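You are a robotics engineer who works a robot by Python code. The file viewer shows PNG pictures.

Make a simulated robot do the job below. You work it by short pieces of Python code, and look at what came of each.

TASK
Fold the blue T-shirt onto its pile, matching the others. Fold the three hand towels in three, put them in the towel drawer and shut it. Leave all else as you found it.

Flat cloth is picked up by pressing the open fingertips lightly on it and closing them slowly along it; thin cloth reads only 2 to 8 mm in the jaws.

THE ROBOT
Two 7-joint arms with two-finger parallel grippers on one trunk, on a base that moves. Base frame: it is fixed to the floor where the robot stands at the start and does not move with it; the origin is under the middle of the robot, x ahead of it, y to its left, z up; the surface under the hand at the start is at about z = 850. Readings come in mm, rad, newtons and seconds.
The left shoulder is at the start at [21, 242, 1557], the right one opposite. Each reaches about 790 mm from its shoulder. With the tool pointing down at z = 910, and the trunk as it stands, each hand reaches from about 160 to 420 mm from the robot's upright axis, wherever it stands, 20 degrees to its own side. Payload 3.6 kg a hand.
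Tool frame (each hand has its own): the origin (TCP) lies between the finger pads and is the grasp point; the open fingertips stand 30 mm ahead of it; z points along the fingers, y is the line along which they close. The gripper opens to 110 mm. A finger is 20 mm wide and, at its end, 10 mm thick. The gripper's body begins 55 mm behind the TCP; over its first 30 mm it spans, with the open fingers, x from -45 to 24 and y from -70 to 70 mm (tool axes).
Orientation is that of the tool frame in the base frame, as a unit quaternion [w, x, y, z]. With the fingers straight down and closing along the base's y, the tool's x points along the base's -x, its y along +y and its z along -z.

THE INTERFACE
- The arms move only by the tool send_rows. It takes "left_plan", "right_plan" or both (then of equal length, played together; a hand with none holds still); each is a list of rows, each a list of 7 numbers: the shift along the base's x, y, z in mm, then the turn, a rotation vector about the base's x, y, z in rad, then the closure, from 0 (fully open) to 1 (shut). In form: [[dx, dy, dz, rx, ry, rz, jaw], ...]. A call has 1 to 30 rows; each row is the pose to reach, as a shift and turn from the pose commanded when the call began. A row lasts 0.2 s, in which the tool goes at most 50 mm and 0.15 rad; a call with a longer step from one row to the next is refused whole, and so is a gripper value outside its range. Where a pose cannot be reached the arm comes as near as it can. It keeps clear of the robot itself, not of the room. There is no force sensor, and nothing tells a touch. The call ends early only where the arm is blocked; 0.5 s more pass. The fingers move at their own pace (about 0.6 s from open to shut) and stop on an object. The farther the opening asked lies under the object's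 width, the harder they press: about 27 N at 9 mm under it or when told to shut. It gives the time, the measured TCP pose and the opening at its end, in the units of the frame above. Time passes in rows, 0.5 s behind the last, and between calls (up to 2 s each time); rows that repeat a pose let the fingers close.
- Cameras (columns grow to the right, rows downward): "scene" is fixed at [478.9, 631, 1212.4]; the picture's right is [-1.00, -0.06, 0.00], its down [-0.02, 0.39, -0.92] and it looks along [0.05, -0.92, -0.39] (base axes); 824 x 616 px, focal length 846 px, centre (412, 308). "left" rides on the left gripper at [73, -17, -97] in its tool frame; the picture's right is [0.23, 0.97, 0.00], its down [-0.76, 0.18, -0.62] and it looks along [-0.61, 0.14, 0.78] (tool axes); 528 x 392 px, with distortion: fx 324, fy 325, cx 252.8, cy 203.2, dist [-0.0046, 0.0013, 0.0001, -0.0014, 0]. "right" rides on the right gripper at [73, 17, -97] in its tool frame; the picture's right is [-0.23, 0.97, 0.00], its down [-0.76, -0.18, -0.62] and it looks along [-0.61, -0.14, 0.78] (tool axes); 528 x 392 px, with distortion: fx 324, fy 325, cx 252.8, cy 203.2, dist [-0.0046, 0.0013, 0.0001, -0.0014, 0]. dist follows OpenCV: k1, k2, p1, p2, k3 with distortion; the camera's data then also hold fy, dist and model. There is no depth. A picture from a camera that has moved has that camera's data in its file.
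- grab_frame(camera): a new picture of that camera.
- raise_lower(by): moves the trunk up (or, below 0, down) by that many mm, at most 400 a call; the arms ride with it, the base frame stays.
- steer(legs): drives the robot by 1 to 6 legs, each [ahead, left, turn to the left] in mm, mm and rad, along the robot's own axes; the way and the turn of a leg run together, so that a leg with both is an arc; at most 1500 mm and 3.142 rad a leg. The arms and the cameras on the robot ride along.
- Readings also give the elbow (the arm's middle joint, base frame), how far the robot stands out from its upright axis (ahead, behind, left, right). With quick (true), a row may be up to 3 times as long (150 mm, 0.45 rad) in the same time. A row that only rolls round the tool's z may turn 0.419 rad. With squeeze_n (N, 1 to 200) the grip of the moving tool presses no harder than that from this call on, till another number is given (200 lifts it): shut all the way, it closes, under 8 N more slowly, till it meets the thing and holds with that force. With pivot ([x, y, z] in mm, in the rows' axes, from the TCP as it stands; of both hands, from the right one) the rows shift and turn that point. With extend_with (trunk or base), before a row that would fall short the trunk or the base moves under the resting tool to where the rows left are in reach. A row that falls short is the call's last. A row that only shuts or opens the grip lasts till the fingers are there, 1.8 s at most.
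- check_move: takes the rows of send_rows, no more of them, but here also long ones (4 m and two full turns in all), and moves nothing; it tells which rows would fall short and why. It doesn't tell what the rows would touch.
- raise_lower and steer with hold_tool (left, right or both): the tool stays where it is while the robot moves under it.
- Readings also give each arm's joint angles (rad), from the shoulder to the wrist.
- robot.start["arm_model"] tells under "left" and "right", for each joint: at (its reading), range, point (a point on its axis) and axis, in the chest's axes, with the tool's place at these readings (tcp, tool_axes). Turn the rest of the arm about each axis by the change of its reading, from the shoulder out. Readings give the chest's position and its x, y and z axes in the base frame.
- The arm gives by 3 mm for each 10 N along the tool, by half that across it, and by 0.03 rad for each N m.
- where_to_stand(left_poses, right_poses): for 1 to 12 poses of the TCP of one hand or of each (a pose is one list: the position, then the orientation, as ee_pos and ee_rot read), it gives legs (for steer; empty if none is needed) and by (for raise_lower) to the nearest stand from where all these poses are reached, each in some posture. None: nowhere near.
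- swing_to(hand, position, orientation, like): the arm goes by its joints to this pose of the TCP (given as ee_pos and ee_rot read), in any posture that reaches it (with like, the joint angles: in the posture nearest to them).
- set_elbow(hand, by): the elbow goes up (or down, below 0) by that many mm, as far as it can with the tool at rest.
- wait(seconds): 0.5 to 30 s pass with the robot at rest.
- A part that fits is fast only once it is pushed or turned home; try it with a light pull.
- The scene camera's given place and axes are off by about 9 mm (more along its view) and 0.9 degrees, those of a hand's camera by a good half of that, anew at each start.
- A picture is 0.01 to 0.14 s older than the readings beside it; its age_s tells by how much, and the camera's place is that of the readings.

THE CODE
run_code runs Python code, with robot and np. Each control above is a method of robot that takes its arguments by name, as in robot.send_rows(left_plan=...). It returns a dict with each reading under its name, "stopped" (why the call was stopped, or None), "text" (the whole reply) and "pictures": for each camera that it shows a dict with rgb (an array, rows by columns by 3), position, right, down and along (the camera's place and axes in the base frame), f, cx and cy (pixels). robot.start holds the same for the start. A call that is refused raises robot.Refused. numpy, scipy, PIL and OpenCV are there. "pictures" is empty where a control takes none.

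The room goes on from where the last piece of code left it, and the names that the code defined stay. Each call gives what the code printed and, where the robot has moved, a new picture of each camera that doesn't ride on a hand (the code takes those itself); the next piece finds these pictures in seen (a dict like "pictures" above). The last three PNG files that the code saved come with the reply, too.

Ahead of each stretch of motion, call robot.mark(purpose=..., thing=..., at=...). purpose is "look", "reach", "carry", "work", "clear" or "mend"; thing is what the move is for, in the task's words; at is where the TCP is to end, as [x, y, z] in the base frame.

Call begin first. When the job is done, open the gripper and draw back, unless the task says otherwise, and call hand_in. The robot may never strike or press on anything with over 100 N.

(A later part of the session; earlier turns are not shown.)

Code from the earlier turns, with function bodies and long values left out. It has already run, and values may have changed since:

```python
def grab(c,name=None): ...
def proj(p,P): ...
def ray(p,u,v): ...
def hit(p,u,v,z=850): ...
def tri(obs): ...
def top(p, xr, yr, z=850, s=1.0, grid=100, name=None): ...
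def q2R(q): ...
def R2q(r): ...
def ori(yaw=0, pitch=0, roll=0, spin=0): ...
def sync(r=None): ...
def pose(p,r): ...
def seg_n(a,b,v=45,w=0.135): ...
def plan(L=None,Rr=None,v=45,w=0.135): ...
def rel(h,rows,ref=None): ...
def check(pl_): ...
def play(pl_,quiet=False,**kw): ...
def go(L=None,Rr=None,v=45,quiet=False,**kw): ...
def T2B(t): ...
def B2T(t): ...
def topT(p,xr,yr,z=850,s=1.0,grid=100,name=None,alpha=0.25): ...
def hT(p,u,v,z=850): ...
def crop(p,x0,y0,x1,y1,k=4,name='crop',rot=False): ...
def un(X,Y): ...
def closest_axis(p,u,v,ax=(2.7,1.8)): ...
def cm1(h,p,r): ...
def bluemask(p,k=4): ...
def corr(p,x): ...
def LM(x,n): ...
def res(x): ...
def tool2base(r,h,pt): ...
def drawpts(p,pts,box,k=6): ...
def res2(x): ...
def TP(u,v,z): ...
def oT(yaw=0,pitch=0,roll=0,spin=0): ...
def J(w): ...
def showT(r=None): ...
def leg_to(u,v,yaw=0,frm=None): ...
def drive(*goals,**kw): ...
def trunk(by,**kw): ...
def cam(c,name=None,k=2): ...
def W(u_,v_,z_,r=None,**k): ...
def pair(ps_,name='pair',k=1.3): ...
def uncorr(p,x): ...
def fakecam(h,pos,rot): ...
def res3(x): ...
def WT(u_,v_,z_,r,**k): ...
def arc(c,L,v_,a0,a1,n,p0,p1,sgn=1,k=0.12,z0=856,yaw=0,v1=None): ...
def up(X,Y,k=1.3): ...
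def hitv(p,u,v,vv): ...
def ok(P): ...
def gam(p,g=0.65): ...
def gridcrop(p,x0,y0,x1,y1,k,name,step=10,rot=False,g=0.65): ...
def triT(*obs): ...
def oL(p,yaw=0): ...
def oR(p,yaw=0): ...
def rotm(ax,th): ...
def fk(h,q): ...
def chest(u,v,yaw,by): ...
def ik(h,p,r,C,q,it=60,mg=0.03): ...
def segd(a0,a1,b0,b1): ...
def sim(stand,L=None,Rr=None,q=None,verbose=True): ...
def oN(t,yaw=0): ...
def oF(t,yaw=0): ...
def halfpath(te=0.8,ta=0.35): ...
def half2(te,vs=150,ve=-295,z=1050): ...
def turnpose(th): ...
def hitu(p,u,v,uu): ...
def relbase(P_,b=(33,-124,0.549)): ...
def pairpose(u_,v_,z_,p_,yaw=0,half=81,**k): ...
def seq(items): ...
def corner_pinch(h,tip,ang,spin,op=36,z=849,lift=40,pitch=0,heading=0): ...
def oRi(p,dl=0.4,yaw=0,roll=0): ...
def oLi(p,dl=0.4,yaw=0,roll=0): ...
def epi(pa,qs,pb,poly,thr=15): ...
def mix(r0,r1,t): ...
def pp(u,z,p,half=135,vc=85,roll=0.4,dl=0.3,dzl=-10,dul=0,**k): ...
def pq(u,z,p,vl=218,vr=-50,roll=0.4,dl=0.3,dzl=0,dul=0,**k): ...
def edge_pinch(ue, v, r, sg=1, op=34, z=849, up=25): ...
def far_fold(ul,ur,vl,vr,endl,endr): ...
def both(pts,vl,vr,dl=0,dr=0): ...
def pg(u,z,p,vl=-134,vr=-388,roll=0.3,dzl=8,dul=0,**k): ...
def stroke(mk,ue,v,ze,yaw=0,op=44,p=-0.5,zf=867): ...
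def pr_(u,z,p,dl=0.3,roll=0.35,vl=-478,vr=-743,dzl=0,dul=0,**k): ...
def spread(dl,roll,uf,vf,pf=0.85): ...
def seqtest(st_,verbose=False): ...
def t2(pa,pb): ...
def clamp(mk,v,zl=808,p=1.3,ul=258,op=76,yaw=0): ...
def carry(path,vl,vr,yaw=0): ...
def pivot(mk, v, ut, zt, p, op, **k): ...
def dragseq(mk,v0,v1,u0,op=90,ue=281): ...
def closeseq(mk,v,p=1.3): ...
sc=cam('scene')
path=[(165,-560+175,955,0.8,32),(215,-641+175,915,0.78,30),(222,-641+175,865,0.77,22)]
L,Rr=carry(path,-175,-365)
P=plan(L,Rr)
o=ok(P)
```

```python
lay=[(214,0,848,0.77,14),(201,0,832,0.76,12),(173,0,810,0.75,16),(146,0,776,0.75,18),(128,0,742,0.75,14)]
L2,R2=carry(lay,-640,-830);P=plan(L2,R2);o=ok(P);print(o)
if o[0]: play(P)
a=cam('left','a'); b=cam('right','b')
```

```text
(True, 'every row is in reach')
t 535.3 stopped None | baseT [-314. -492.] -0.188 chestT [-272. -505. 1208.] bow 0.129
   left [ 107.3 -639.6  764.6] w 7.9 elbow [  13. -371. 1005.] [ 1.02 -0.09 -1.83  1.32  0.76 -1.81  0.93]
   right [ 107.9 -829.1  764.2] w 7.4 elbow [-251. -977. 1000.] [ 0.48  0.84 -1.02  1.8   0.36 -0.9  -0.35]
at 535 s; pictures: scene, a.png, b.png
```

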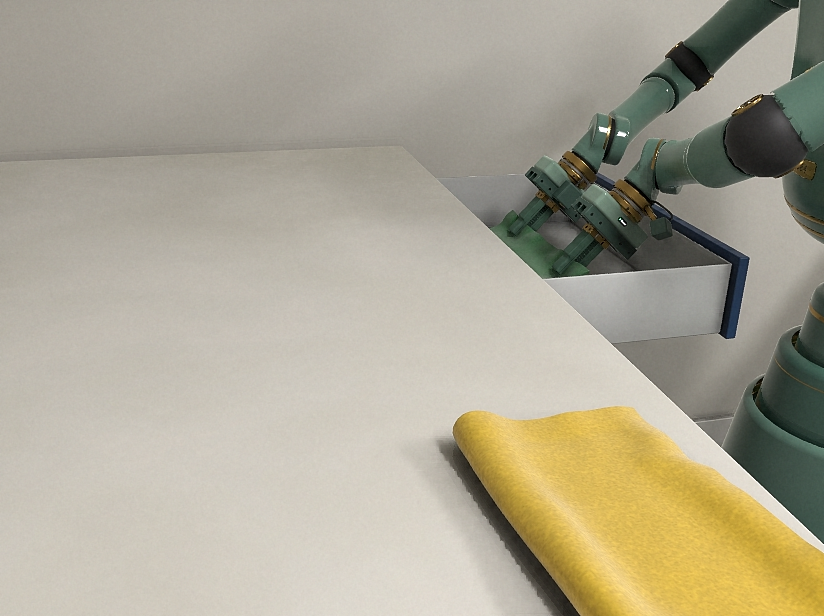

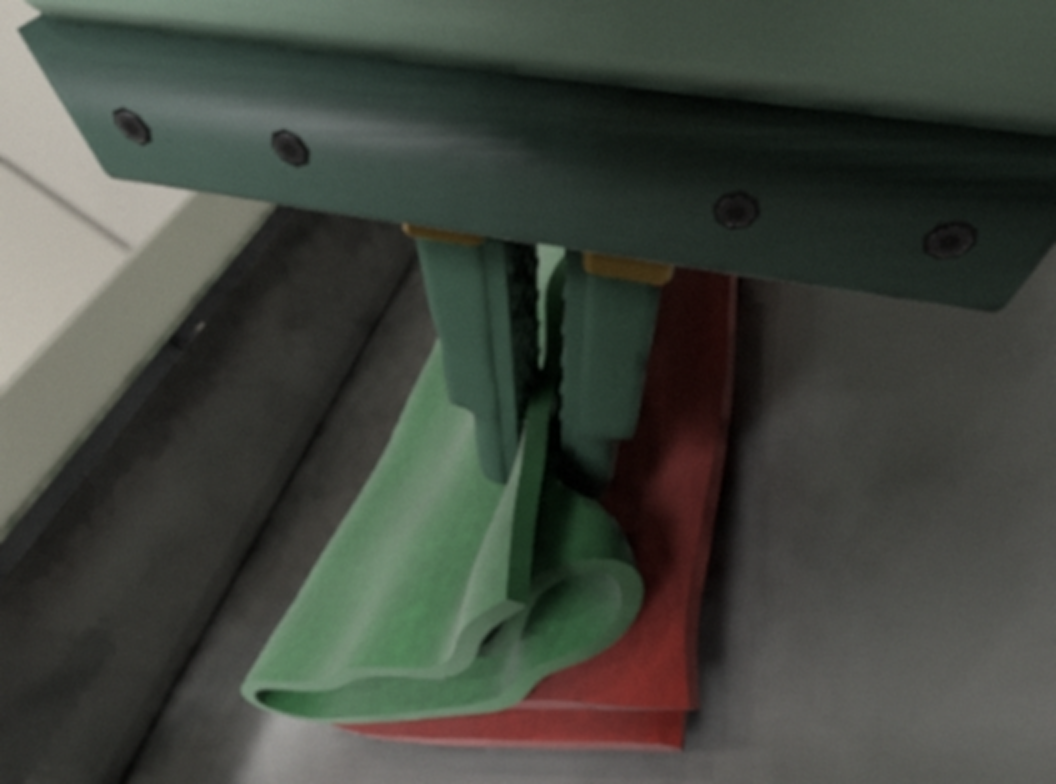

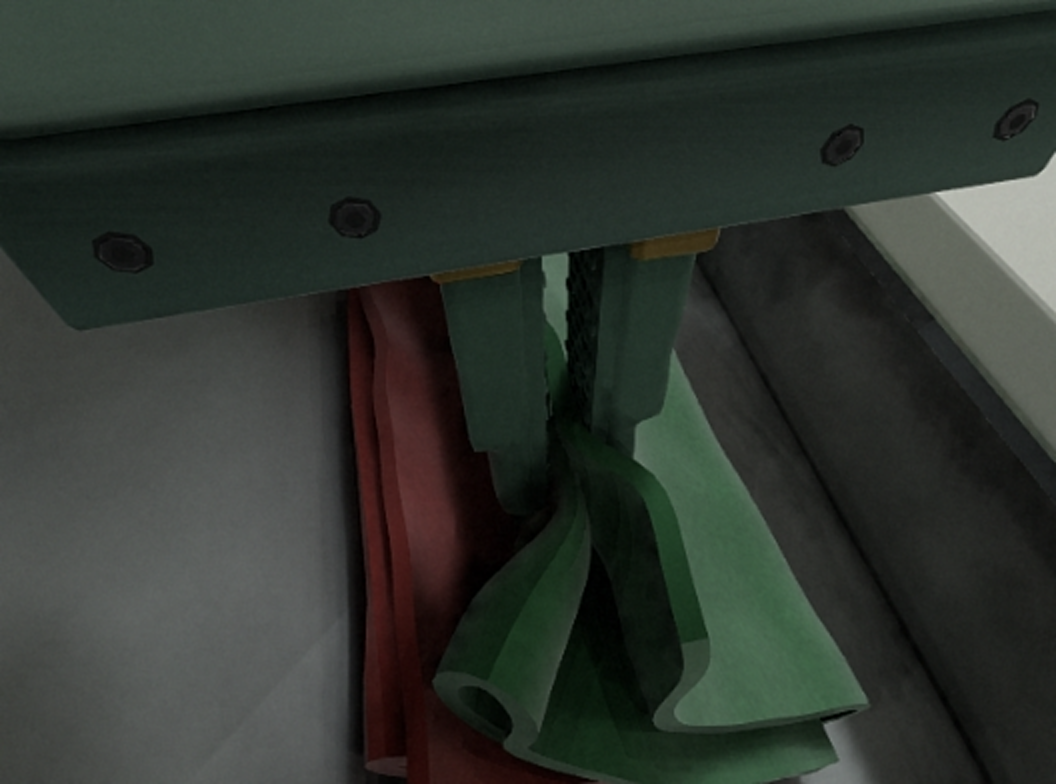

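```python
C=[(117,738,0.86,dict(v=7)),(116,742,0.86,dict(j=J(20),n=2)),(88,753,0.8,dict(v=11)),(80,785,0.58,dict(v=22,j=J(30))),(115,862,0.35,dict(j=J(44),v=35))]
L=[WT(u_,-640,z_,oL(p_),**k) for u_,z_,p_,k in C];Rr=[WT(u_,-830,z_,oR(p_),**k) for u_,z_,p_,k in C]
P=plan(L,Rr);o=ok(P);print(o)
if o[0]:
    robot.mark(purpose='clear',thing='green hand towel',at=[float(x) for x in Rr[-1]['p']])
    play(P)
    a=cam('left','a'); b=cam('right','b')
```

```text
(True, 'every row is in reach')
t 538.5 stopped None | baseT [-314. -492.] -0.188 chestT [-272. -505. 1207.] bow 0.13
   left [ 104.2 -640.   891. ] w 44.1 elbow [  48. -352. 1040.] [ 1.13 -0.   -1.4   1.59  1.41 -2.19  0.83]
   right [ 105.  -829.   890.7] w 44.5 elbow [ -192. -1001.  1058.] [ 0.86  0.9  -0.98  2.    1.36 -1.68 -0.33]
at 538 s; pictures: scene, a.png, b.png
```

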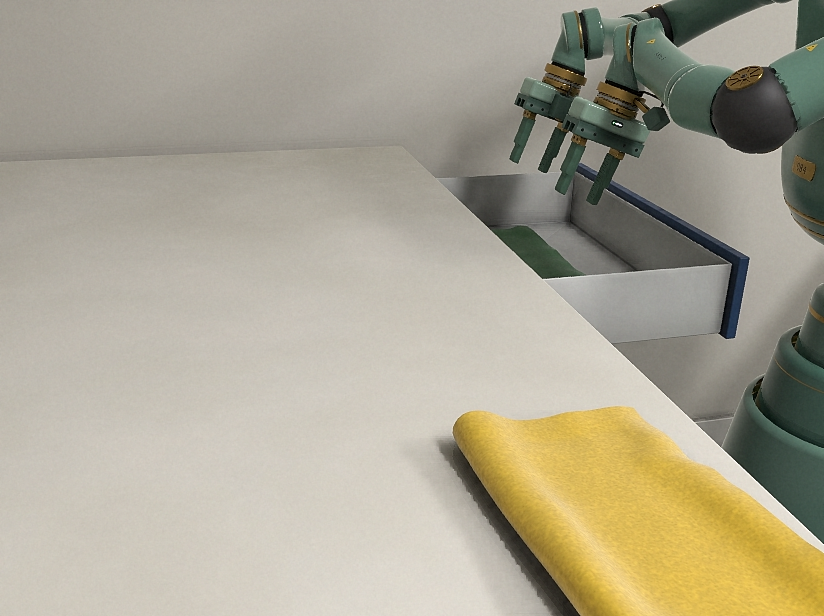

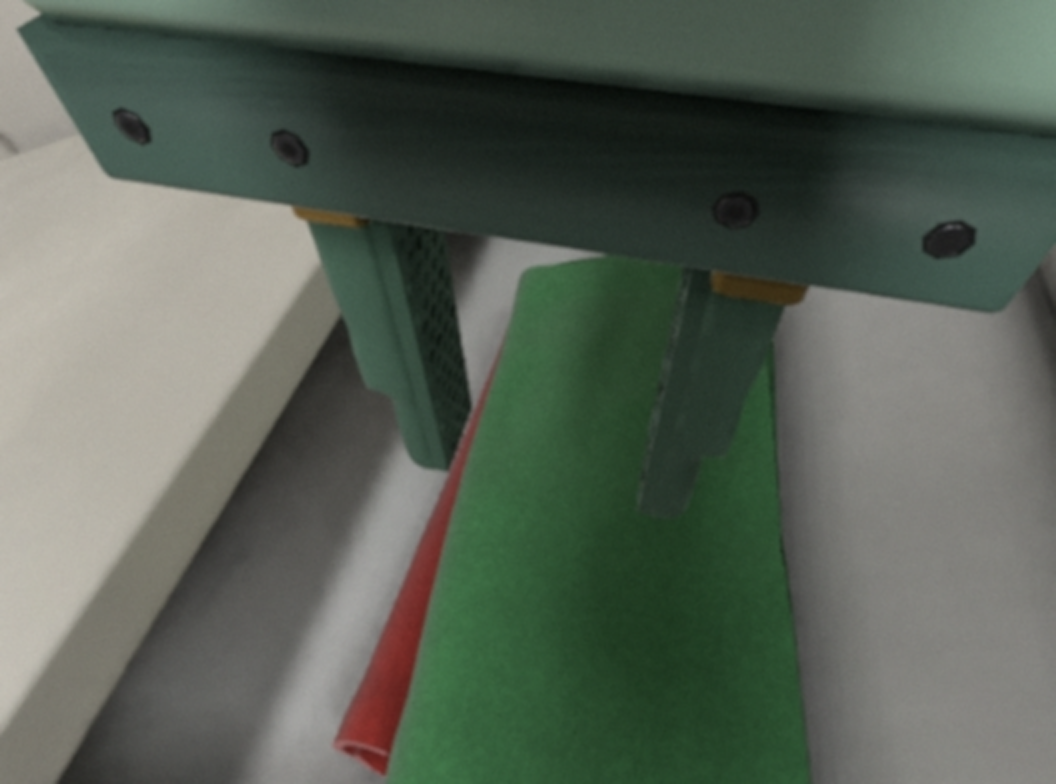

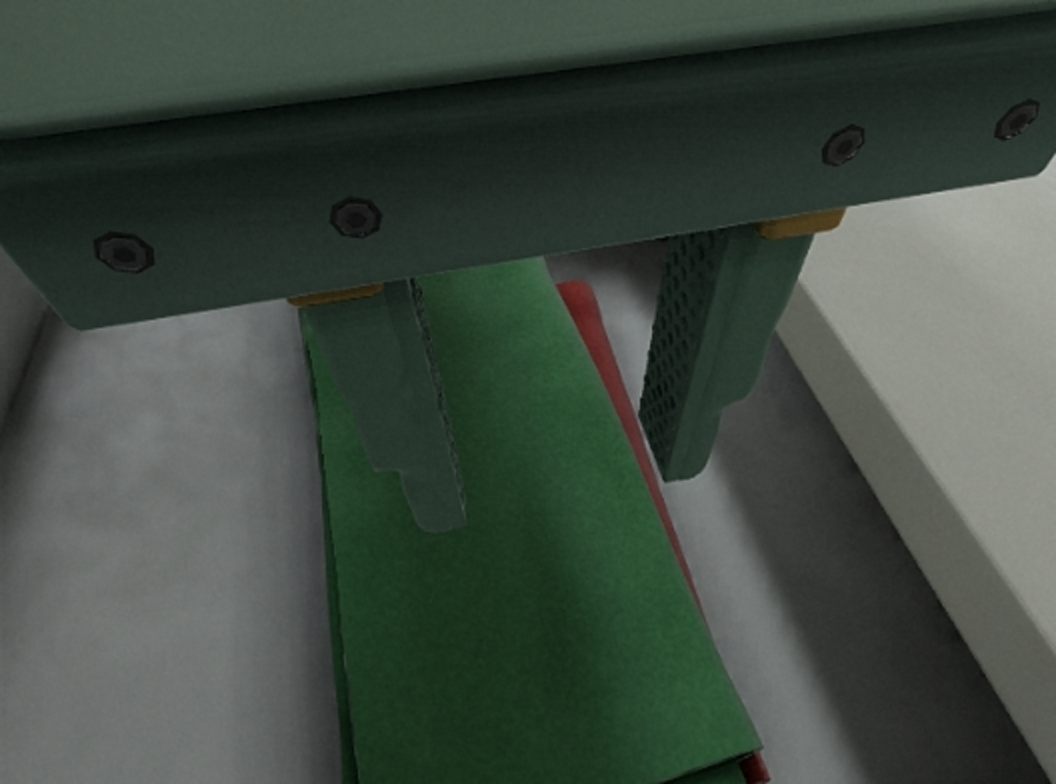

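```python
print('green far',hT(a,*un(388,780),738).round(),hT(b,*un(763,748),735).round(),hT(b,*un(545,260),740).round(),'near',hT(a,*un(808,780),728).round(),hT(b,*un(357,780),730).round(),hT(b,*un(341,780),722).round())
print('red far',hT(a,*un(335,745),722).round(),hT(b,*un(770,778),712).round())
print('tri far right corner',triT((a,*un(524,272)),(b,*un(763,748))))
ag,bg=a,b
# yellow: left end v=230 nose 295+, right end v=-70 nose 322
tgt=np.array([-212,125]);d=tgt-np.array([-314,-492])
L=dragseq(oL,175,175,355);Rr=dragseq(oR,-15,-15,372)
sim((-212,125,-0.19,-350),L,Rr);
```

```text
green far [ 207. -580.  738.] [ 239. -877.  735.] [ 212. -585.  740.] near [  61. -608.  728.] [  81. -860.  730.] [  77. -858.  722.]
red far [ 248. -589.  722.] [ 254. -886.  712.]
tri far right corner (array([ 237., -877.,  732.]), [[2.2, 0.9], [3.8, -1.1]])
0  l e  0 q[ 1.2  0.5 -1.1  1.6  1.8 -2.2  0.3] el[ 171.  427. 1066.] r e  0 q[ 1.3  0.1 -1.1  1.1  1.7 -2.1 -0.2] el[  92. -182. 1081.] gap 191
1  l e  0 q[ 1.1  0.5 -1.1  1.6  1.8 -2.1  0.3] el[ 164.  424. 1052.] r e  0 q[ 1.2  0.1 -1.1  1.1  1.6 -2.  -0.2] el[  88. -178. 1070.] gap 191
2  l e  0 q[ 1.1  0.6 -1.2  1.9  1.8 -2.1  0.5] el[ 151.  450. 1046.] r e  0 q[ 1.1  0.3 -1.2  1.6  1.8 -2.2  0.1] el[  54. -238. 1045.] gap 190
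3  l e  0 q[ 1.1  0.6 -1.2  2.   1.8 -2.2  0.6] el[ 156.  456. 1057.] r e  0 q[ 1.1  0.3 -1.2  1.7  1.7 -2.2  0.2] el[  52. -251. 1051.] gap 190
4  l e  0 q[ 0.9  0.6 -1.4  2.2  1.1 -2.2  0.8] el[ 125.  462. 1017.] r e  0 q[ 0.9  0.5 -1.3  2.1  0.9 -1.9  0.2] el[  -8. -277. 1000.] gap 190
5  l e  0 q[ 0.8  0.6 -1.6  2.2  0.5 -2.2  0.9] el[107. 460. 996.] r e  0 q[ 0.8  0.5 -1.4  2.1  0.2 -1.6  0.3] el[ -42. -286.  980.] gap 190
6  l e  0 q[ 0.9  0.5 -1.8  2.   0.1 -2.2  1. ] el[106. 448. 989.] r e  0 q[ 0.7  0.5 -1.5  1.9 -0.3 -1.4  0.5] el[ -49. -276.  970.] gap 190
at 538 s; pictures: none, as the robot has not moved
```

```python
robot.mark(purpose='reach',thing='yellow hand towel',at=[float(x) for x in TP(327,-15,886)])
L=[WT(155,-550,910,oL(0.2),j=J(70)),WT(208,-442,912,oL(0),j=J(90))];Rr=[WT(160,-740,910,oR(0.2),j=J(70)),WT(225,-632,912,oR(0),j=J(90))]
P=plan(L,Rr);o=ok(P);print(o)
if o[0]:
    play(P,quiet=True)
    drive((-215,125,-0.188))
    a=cam('left','a'); b=cam('right','b')
```

```text
(True, 'every row is in reach')
t 544.9 stopped None | baseT [-220.  117.] -0.19 chestT [-170.  110. 1207.] bow 0.131
   left [308.9 176.8 942. ] w 89.5 elbow [ 169.  426. 1079.] [ 1.19  0.52 -1.08  1.64  1.95 -2.26  0.4 ]
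   right [327.5 -12.9 942.2] w 89.8 elbow [  96. -184. 1105.] [ 1.34  0.08 -1.18  1.11  1.81 -2.12 -0.11]
at 545 s; pictures: scene, a.png, b.png
```

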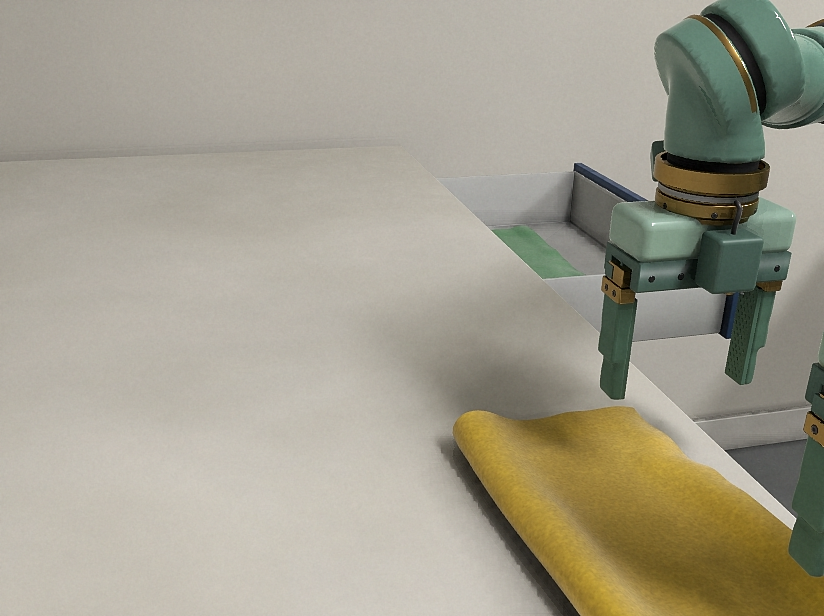

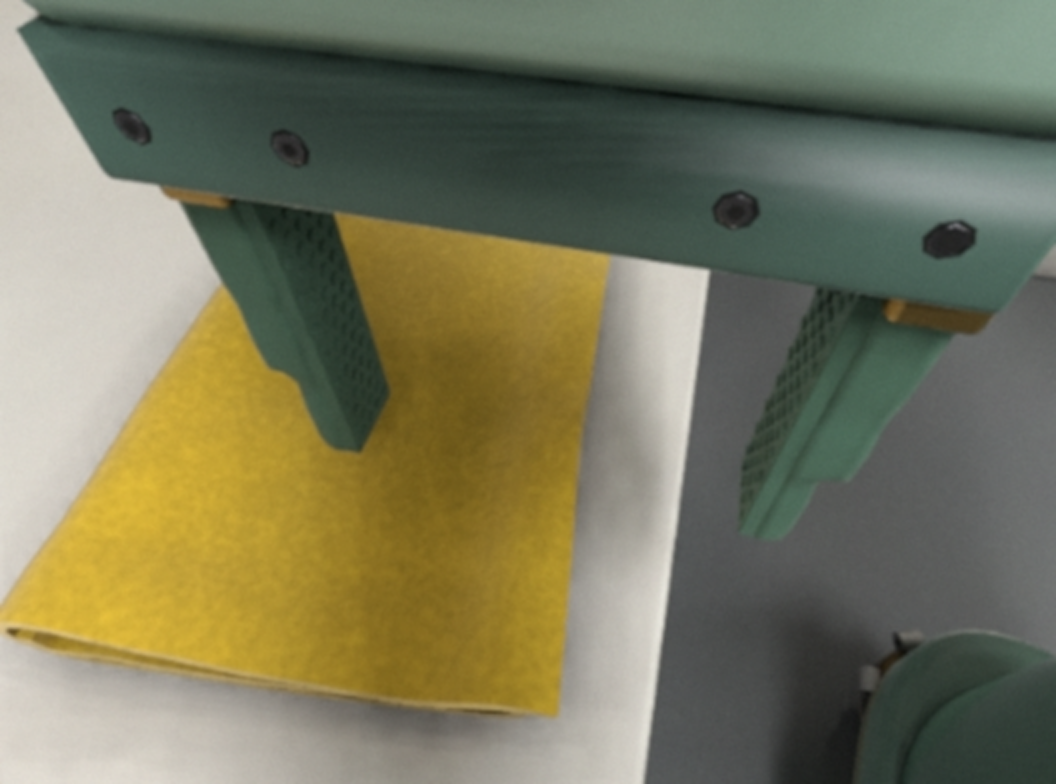

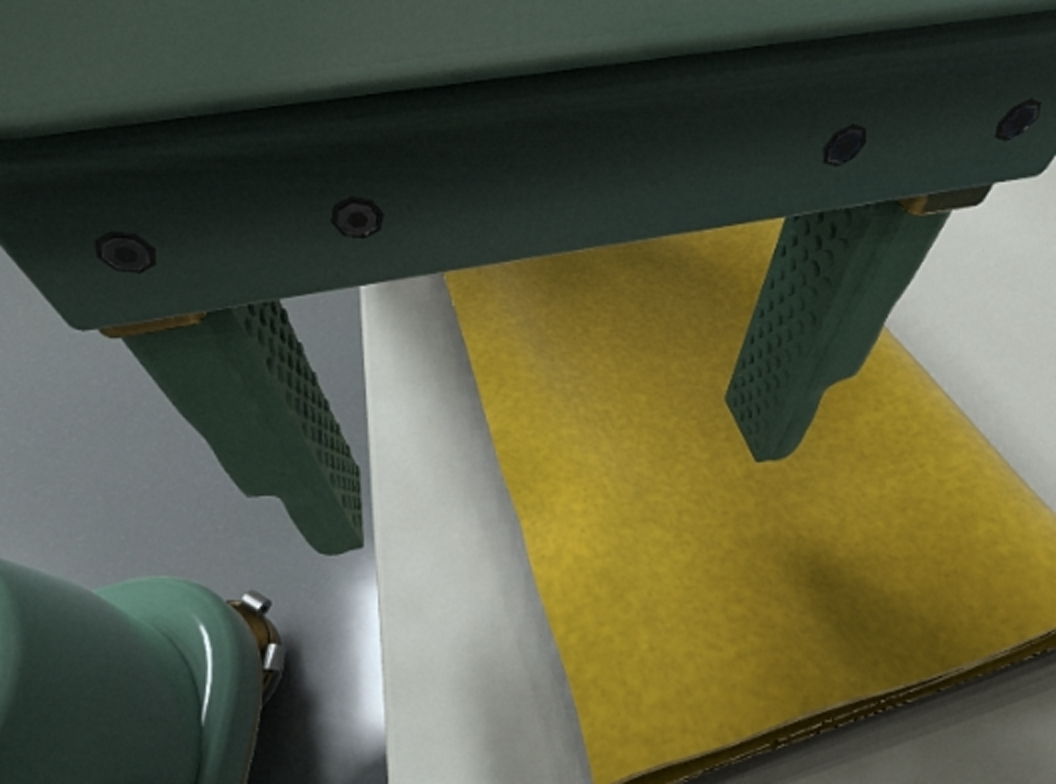

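```python
print('L flap',[hT(a,*un(*x),867).round() for x in [(557,714),(575,530),(590,390),(608,265)]],'far',hT(a,*un(0,630),868).round())
print('L table',[hT(a,*un(*x),850).round() for x in [(645,780),(709,275)]])
print('R flap',[hT(b,*un(*x),867).round() for x in [(592,780),(530,560),(490,430),(445,278)]])
print('R table',[hT(b,*un(*x),850).round() for x in [(388,780),(361,290)]])
gridcrop(a,200,0,400,100,5,'c',20,True,1.0)
crop(b,0,0,300,120,4,'d',True)
```

```text
L flap [array([293., 221., 867.]), array([299., 171., 867.]), array([305., 119., 867.]), array([310.,  54., 867.])] far [443. 236. 868.]
L table [array([268., 227., 850.]), array([267.,  30., 850.])]
R flap [array([321., -69., 867.]), array([318., -11., 867.]), array([314.,  37., 867.]), array([309., 114., 867.])]
R table [array([270., -55., 850.]), array([272., 134., 850.])]
at 545 s; pictures: c.png, d.png
```

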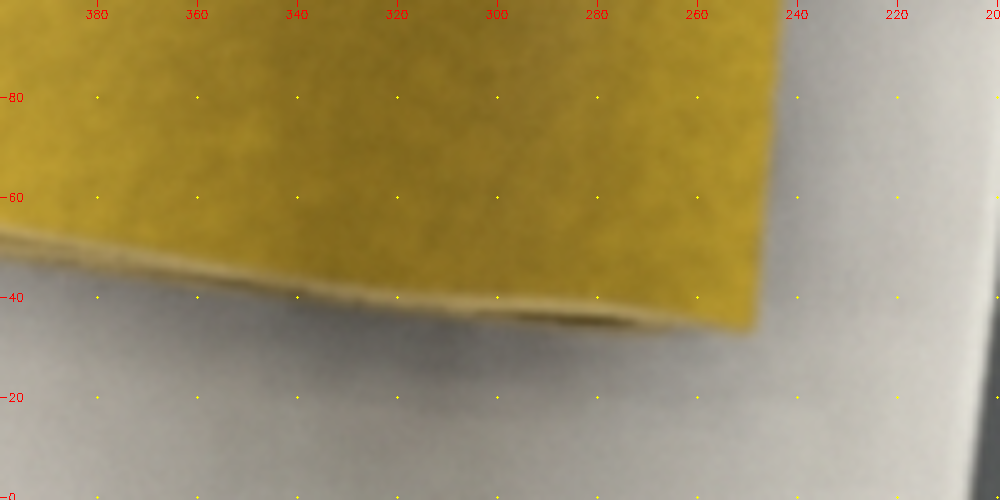

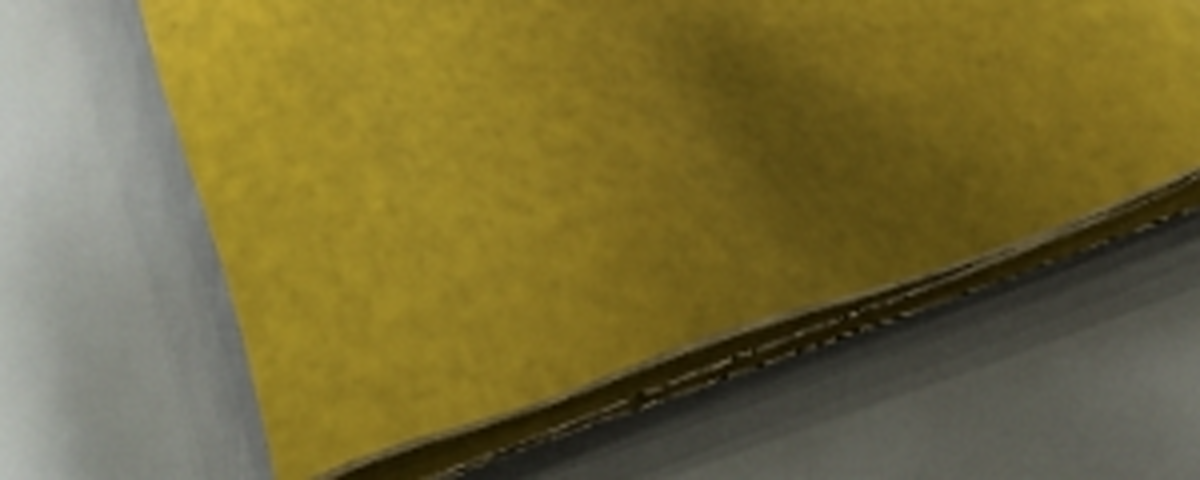

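```python
L=dragseq(oL,172,172,359);Rr=dragseq(oR,-16,-16,377)
P=plan(L,Rr);o=ok(P);print(o,len(P['left']))
if o[0]:
    play(plan(L[:2],Rr[:2]),quiet=True)
    robot.mark(purpose='carry',thing='yellow hand towel',at=[float(x) for x in Rr[2]['p']])
    play(plan(L[2:],Rr[2:]))
    a=cam('left','a'); b=cam('right','b')
```

```text
(True, 'every row is in reach') 23
t 551.1 stopped None | baseT [-220.  117.] -0.19 chestT [-170.  111. 1207.] bow 0.131
   left [241.4 173.5 855.5] w 89.5 elbow [ 97. 449. 989.] [ 0.84  0.55 -1.73  1.97  0.1  -2.11  0.98]
   right [241.1 -14.7 855.2] w 89.8 elbow [ -34. -279.  981.] [ 0.83  0.47 -1.63  1.85 -0.22 -1.51  0.56]
at 551 s; pictures: scene, a.png, b.png
```

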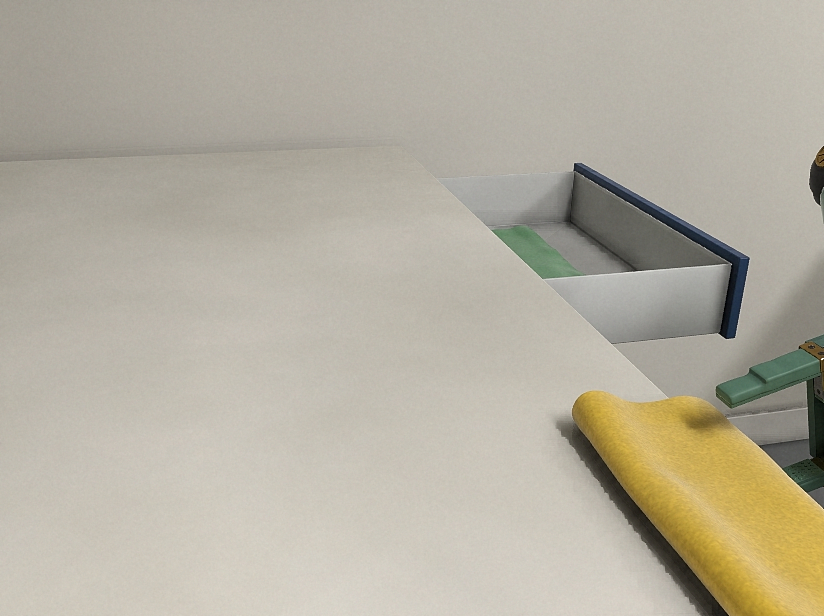

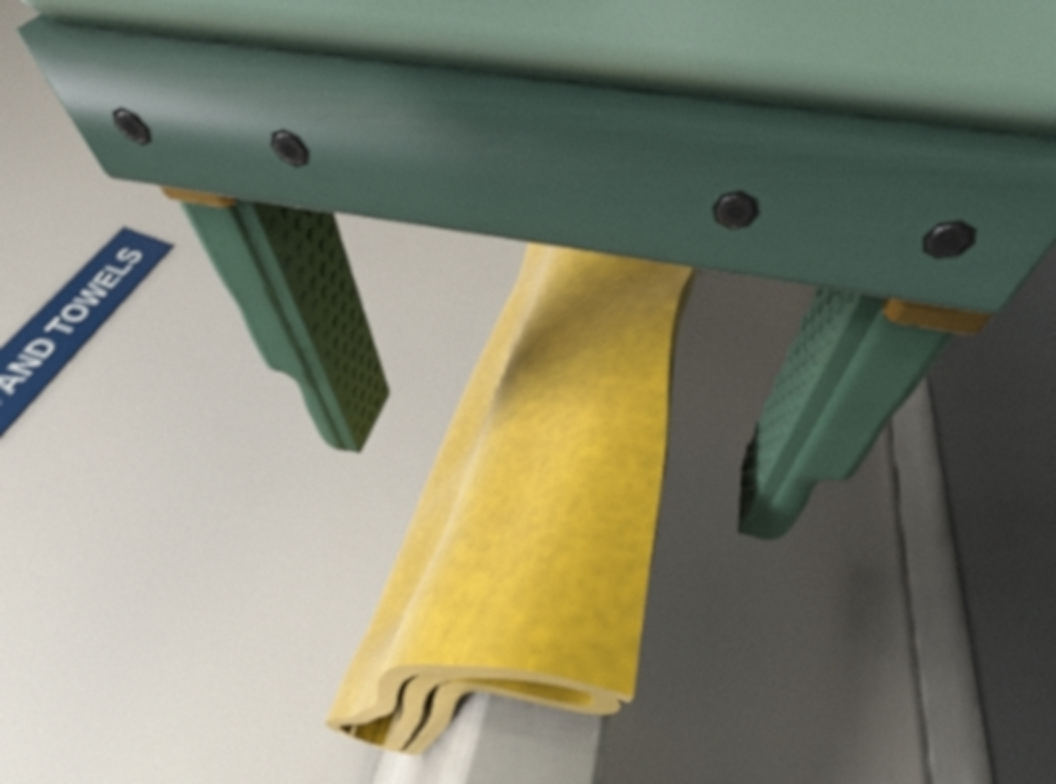

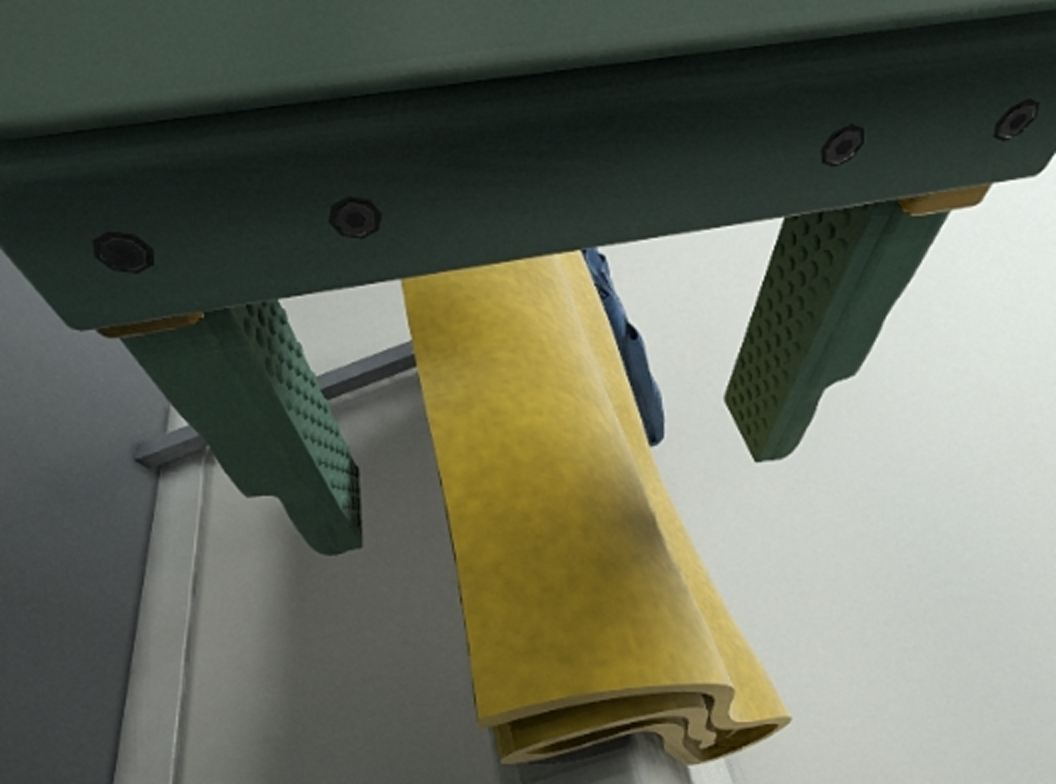

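```python
def closeseq2(mk,v,p=1.3):
    r=mk(p)
    return [WT(269,v,850,r,j=J(64),n=2),WT(254,v,862,r,j=J(28),n=3),WT(256,v,861,r,j=1,n=3),dict(n=1)]
P=plan(closeseq2(oL,172),closeseq2(oR,-16));o=ok(P);print(o)
if o[0]:
    robot.mark(purpose='reach',thing='yellow hand towel',at=[float(x) for x in TP(227,-16,869)])
    play(P)
    a=cam('left','a'); b=cam('right','b')
path=[(252,0,885,1.15,22),(240,0,925,0.95,28),(220,-15,960,0.75,25)]
L,Rr=carry(path,172,-16);P=plan(L,Rr);print(ok(P));sim((-220,117,-0.19,-350),L,Rr);
```

```text
(True, 'every row is in reach')
t 554.4 stopped None | baseT [-220.  117.] -0.19 chestT [-170.  111. 1207.] bow 0.131
   left [227.4 173.3 869.2] w 7.6 elbow [ 90. 451. 985.] [ 0.81  0.56 -1.7   2.04  0.1  -2.17  0.96]
   right [227.3 -15.1 869.2] w 8.6 elbow [ -41. -285.  980.] [ 0.81  0.5  -1.61  1.93 -0.2  -1.56  0.52]
(True, 'every row is in reach')
0  l e  0 q[ 0.8  0.6 -1.6  2.2  0.3 -2.2  0.9] el[ 93. 458. 994.] r e  0 q[ 0.8  0.5 -1.5  2.1  0.1 -1.6  0.4] el[ -36. -292.  989.] gap 188
1  l e  0 q[ 0.8  0.6 -1.3  2.4  0.7 -2.4  0.8] el[ 89. 453. 987.] r e  0 q[ 0.9  0.5 -1.3  2.2  0.6 -1.9  0.3] el[ -23. -287.  996.] gap 188
2  l e  0 q[ 0.4  0.2 -0.8  2.4  0.9 -2.8  0.5] el[  7. 348. 913.] r e  0 q[ 0.9  0.4 -1.1  2.3  1.1 -2.2  0.3] el[ -11. -282. 1003.] gap 188
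at 554 s; pictures: scene, a.png, b.png
```

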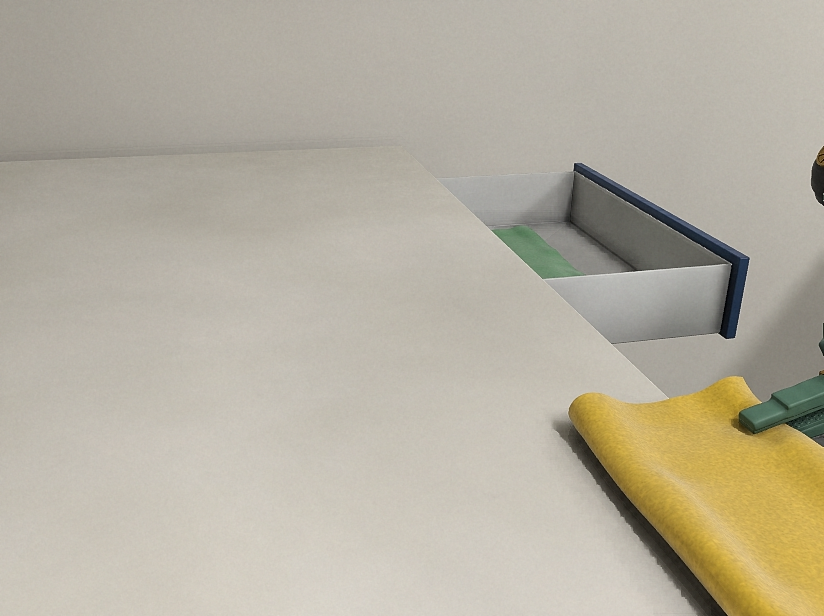

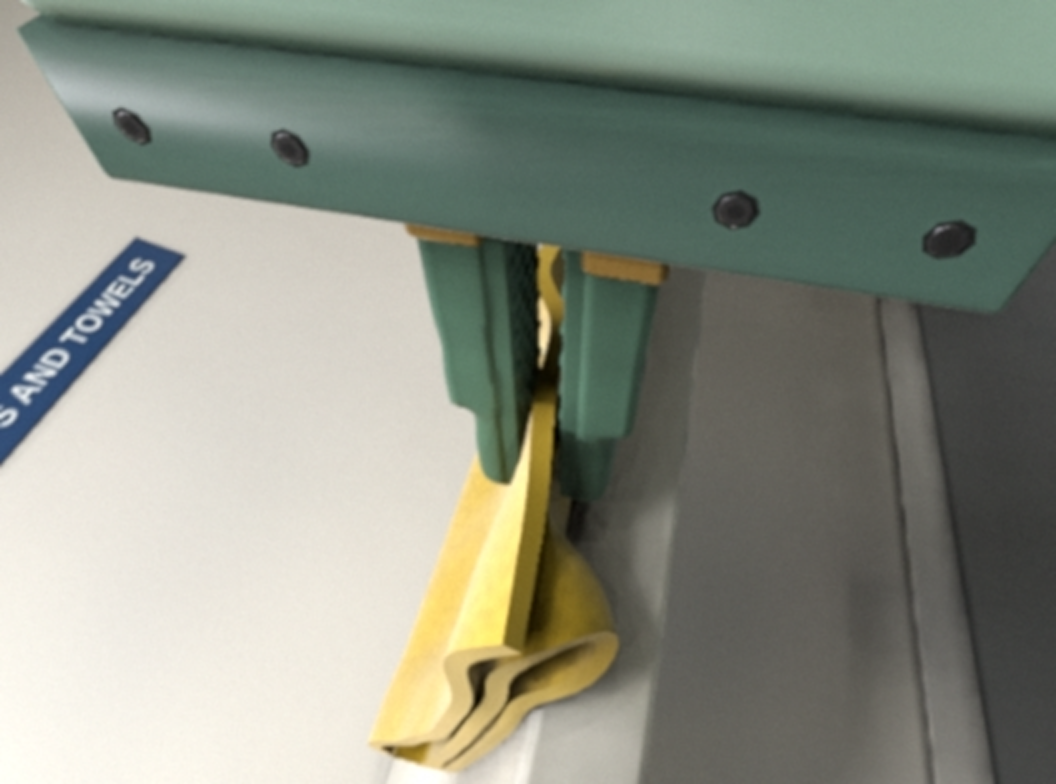

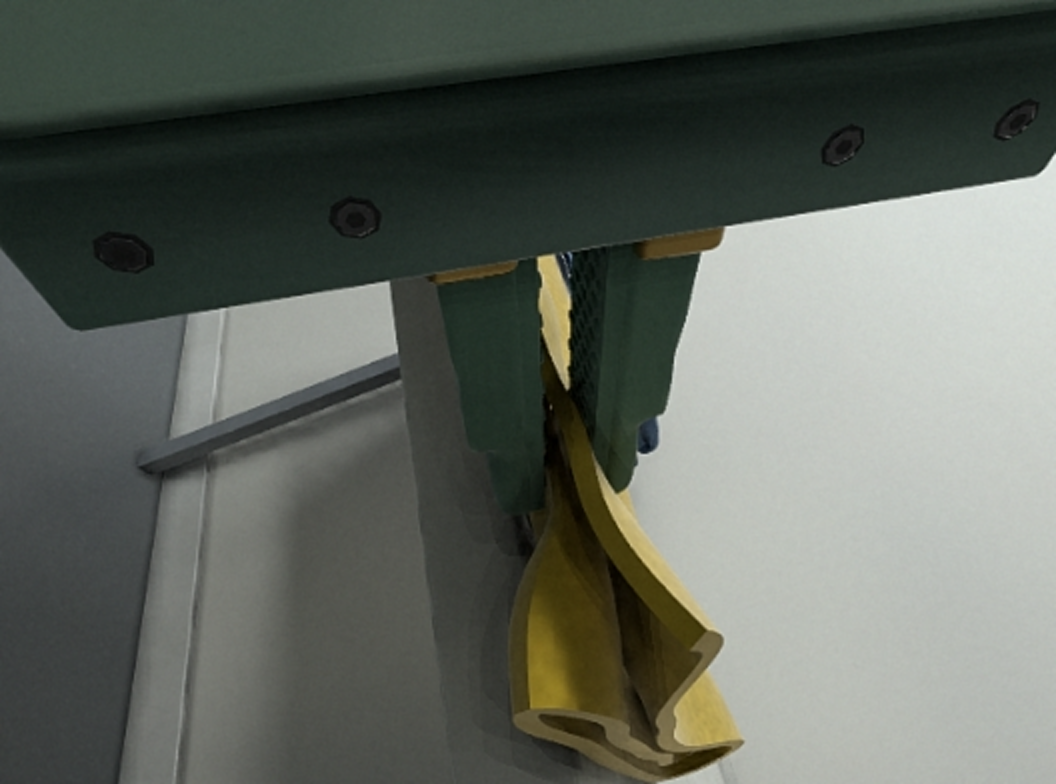

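```python
path=[(252,-25,885,1.15,22),(240,-80,925,0.95,28),(215,-150,962,0.8,28)]
L,Rr=carry(path,172,-16);P=plan(L,Rr);o=ok(P);print(o);sim((-220,117,-0.19,-350),L,Rr)
if o[0]:
    robot.mark(purpose='carry',thing='yellow hand towel',at=[float(x) for x in TP(95,-826,780)])
    play(P)
    a=cam('left','a'); b=cam('right','b')
```

```text
(True, 'every row is in reach')
0  l e  0 q[ 0.8  0.5 -1.6  2.1  0.3 -2.2  0.8] el[ 94. 433. 983.] r e  0 q[ 0.9  0.6 -1.5  2.1  0.1 -1.6  0.4] el[ -43. -314. 1001.] gap 188
1  l e  0 q[ 0.7  0.3 -1.3  2.2  0.7 -2.5  0.7] el[ 85. 364. 958.] r e  0 q[ 1.   0.8 -1.4  2.3  0.5 -1.6  0.2] el[ -52. -362. 1049.] gap 188
2  l e  0 q[ 0.6 -0.1 -1.1  2.   0.9 -2.8  0.7] el[ 43. 255. 944.] r e  0 q[ 1.1  1.  -1.3  2.4  0.9 -1.5  0.1] el[ -94. -413. 1111.] gap 188
t 556.4 stopped None | baseT [-220.  117.] -0.19 chestT [-170.  111. 1206.] bow 0.131
   left [193.8  23.6 982.9] w 7.6 elbow [ 27. 248. 937.] [ 0.59 -0.14 -1.02  2.01  0.7  -2.74  0.55]
   right [ 193.6 -164.8  984. ] w 7.6 elbow [ -93. -413. 1115.] [ 1.13  1.06 -1.31  2.41  0.92 -1.53  0.09]
at 557 s; pictures: scene, a.png, b.png
```

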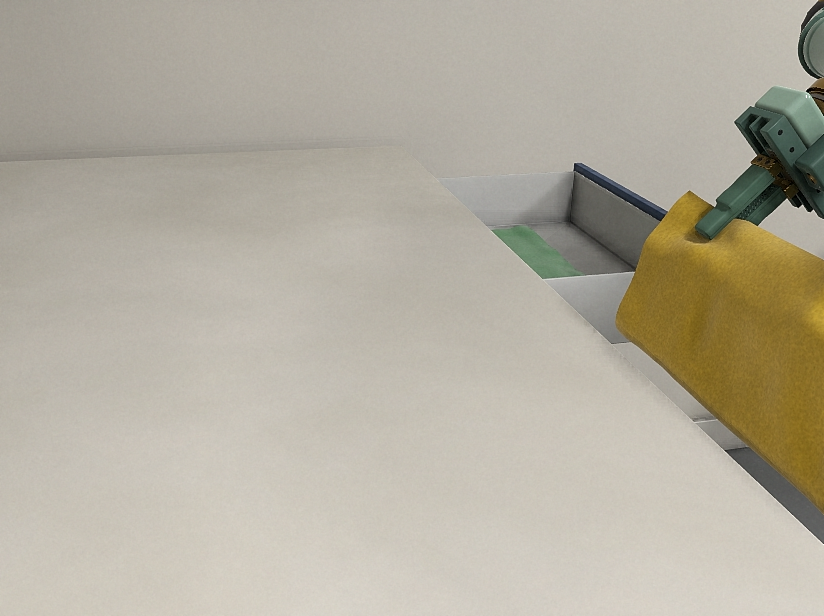

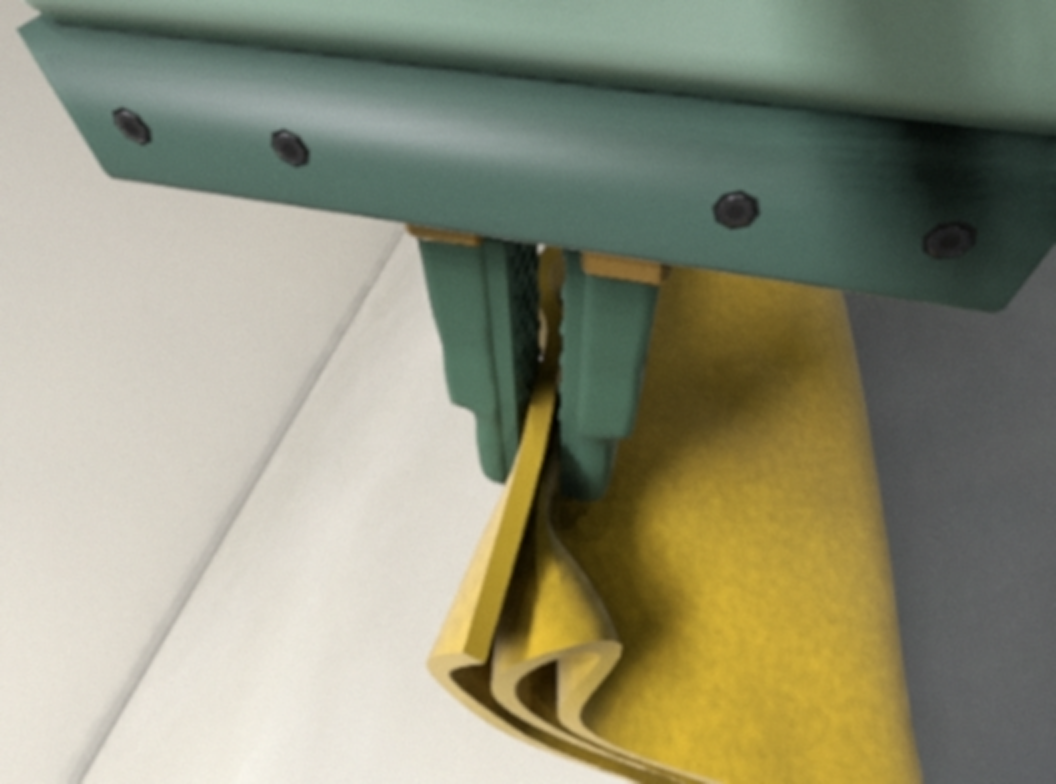

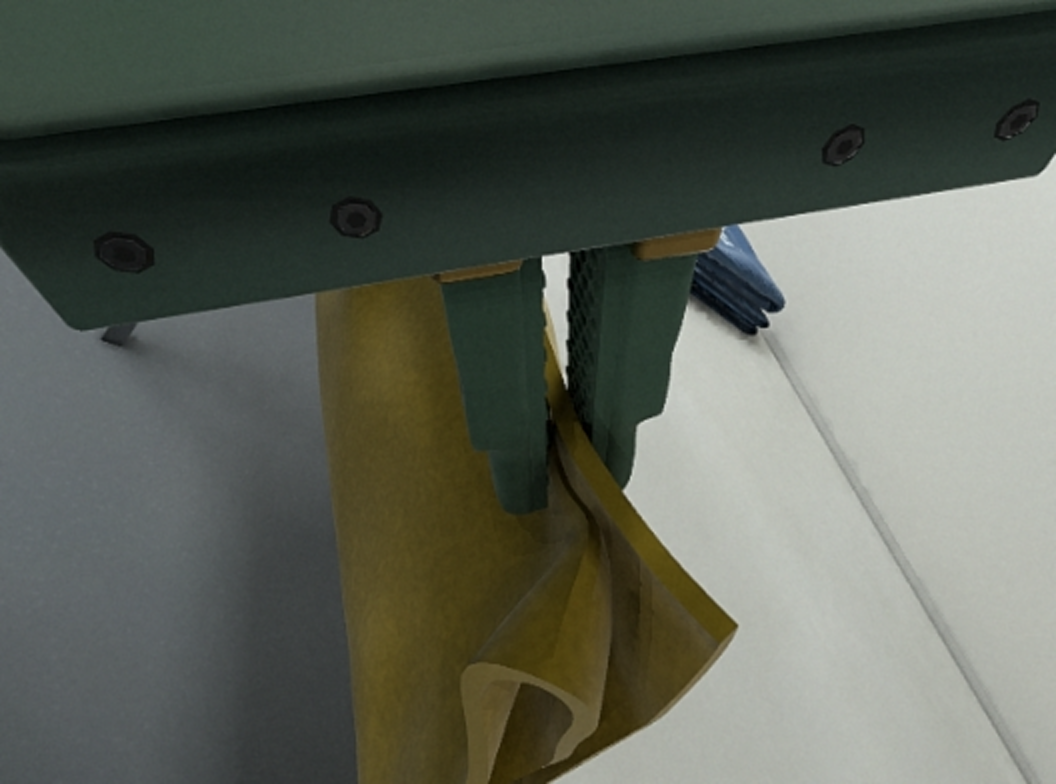

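```python
sc=cam('scene');print('bottom',hitv(sc,619,330,-220).round(),'tips',hitv(sc,705,238,-165).round())
drive((-316,-495,-0.19))
def carry2(path,vl,vr,dl=0,dr=0):
    return [WT(u_+dl,vl+dv,z_,oL(p_),v=s_) for u_,dv,z_,p_,s_ in path],[WT(u_+dr,vr+dv,z_,oR(p_),v=s_) for u_,dv,z_,p_,s_ in path]
path=[(175,20,945,0.8,30),(203,0,905,0.78,25),(206,0,878,0.77,20)]
L,Rr=carry2(path,-637,-825,0,6);P=plan(L,Rr);o=ok(P);print(o)
if o[0]:
    play(P)
    a=cam('left','a'); b=cam('right','b')
```

```text
bottom [ 258. -220.  855.] tips [ 215. -165.  966.]
t 562.9 stopped None | baseT [-311. -488.] -0.196 chestT [-267. -500. 1207.] bow 0.13
   left [  96.9 -588.9  983.3] w 7.6 elbow [ -68. -362.  937.] [ 0.59 -0.14 -1.02  2.01  0.7  -2.74  0.55]
   right [  95.8 -777.4  983.8] w 7.6 elbow [ -191. -1023.  1115.] [ 1.13  1.06 -1.31  2.41  0.92 -1.53  0.09]
(True, 'every row is in reach')
t 565.4 stopped None | baseT [-311. -488.] -0.196 chestT [-266. -500. 1206.] bow 0.131
   left [ 185.  -637.1  899.2] w 7.6 elbow [   9. -354.  989.] [ 0.9  -0.06 -1.2   1.5   0.64 -2.08  0.48]
   right [ 191.8 -824.5  898.5] w 7.6 elbow [ -165. -1001.  1086.] [ 1.07  0.92 -1.32  1.89  0.8  -1.1  -0.26]
at 566 s; pictures: scene, a.png, b.png
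```

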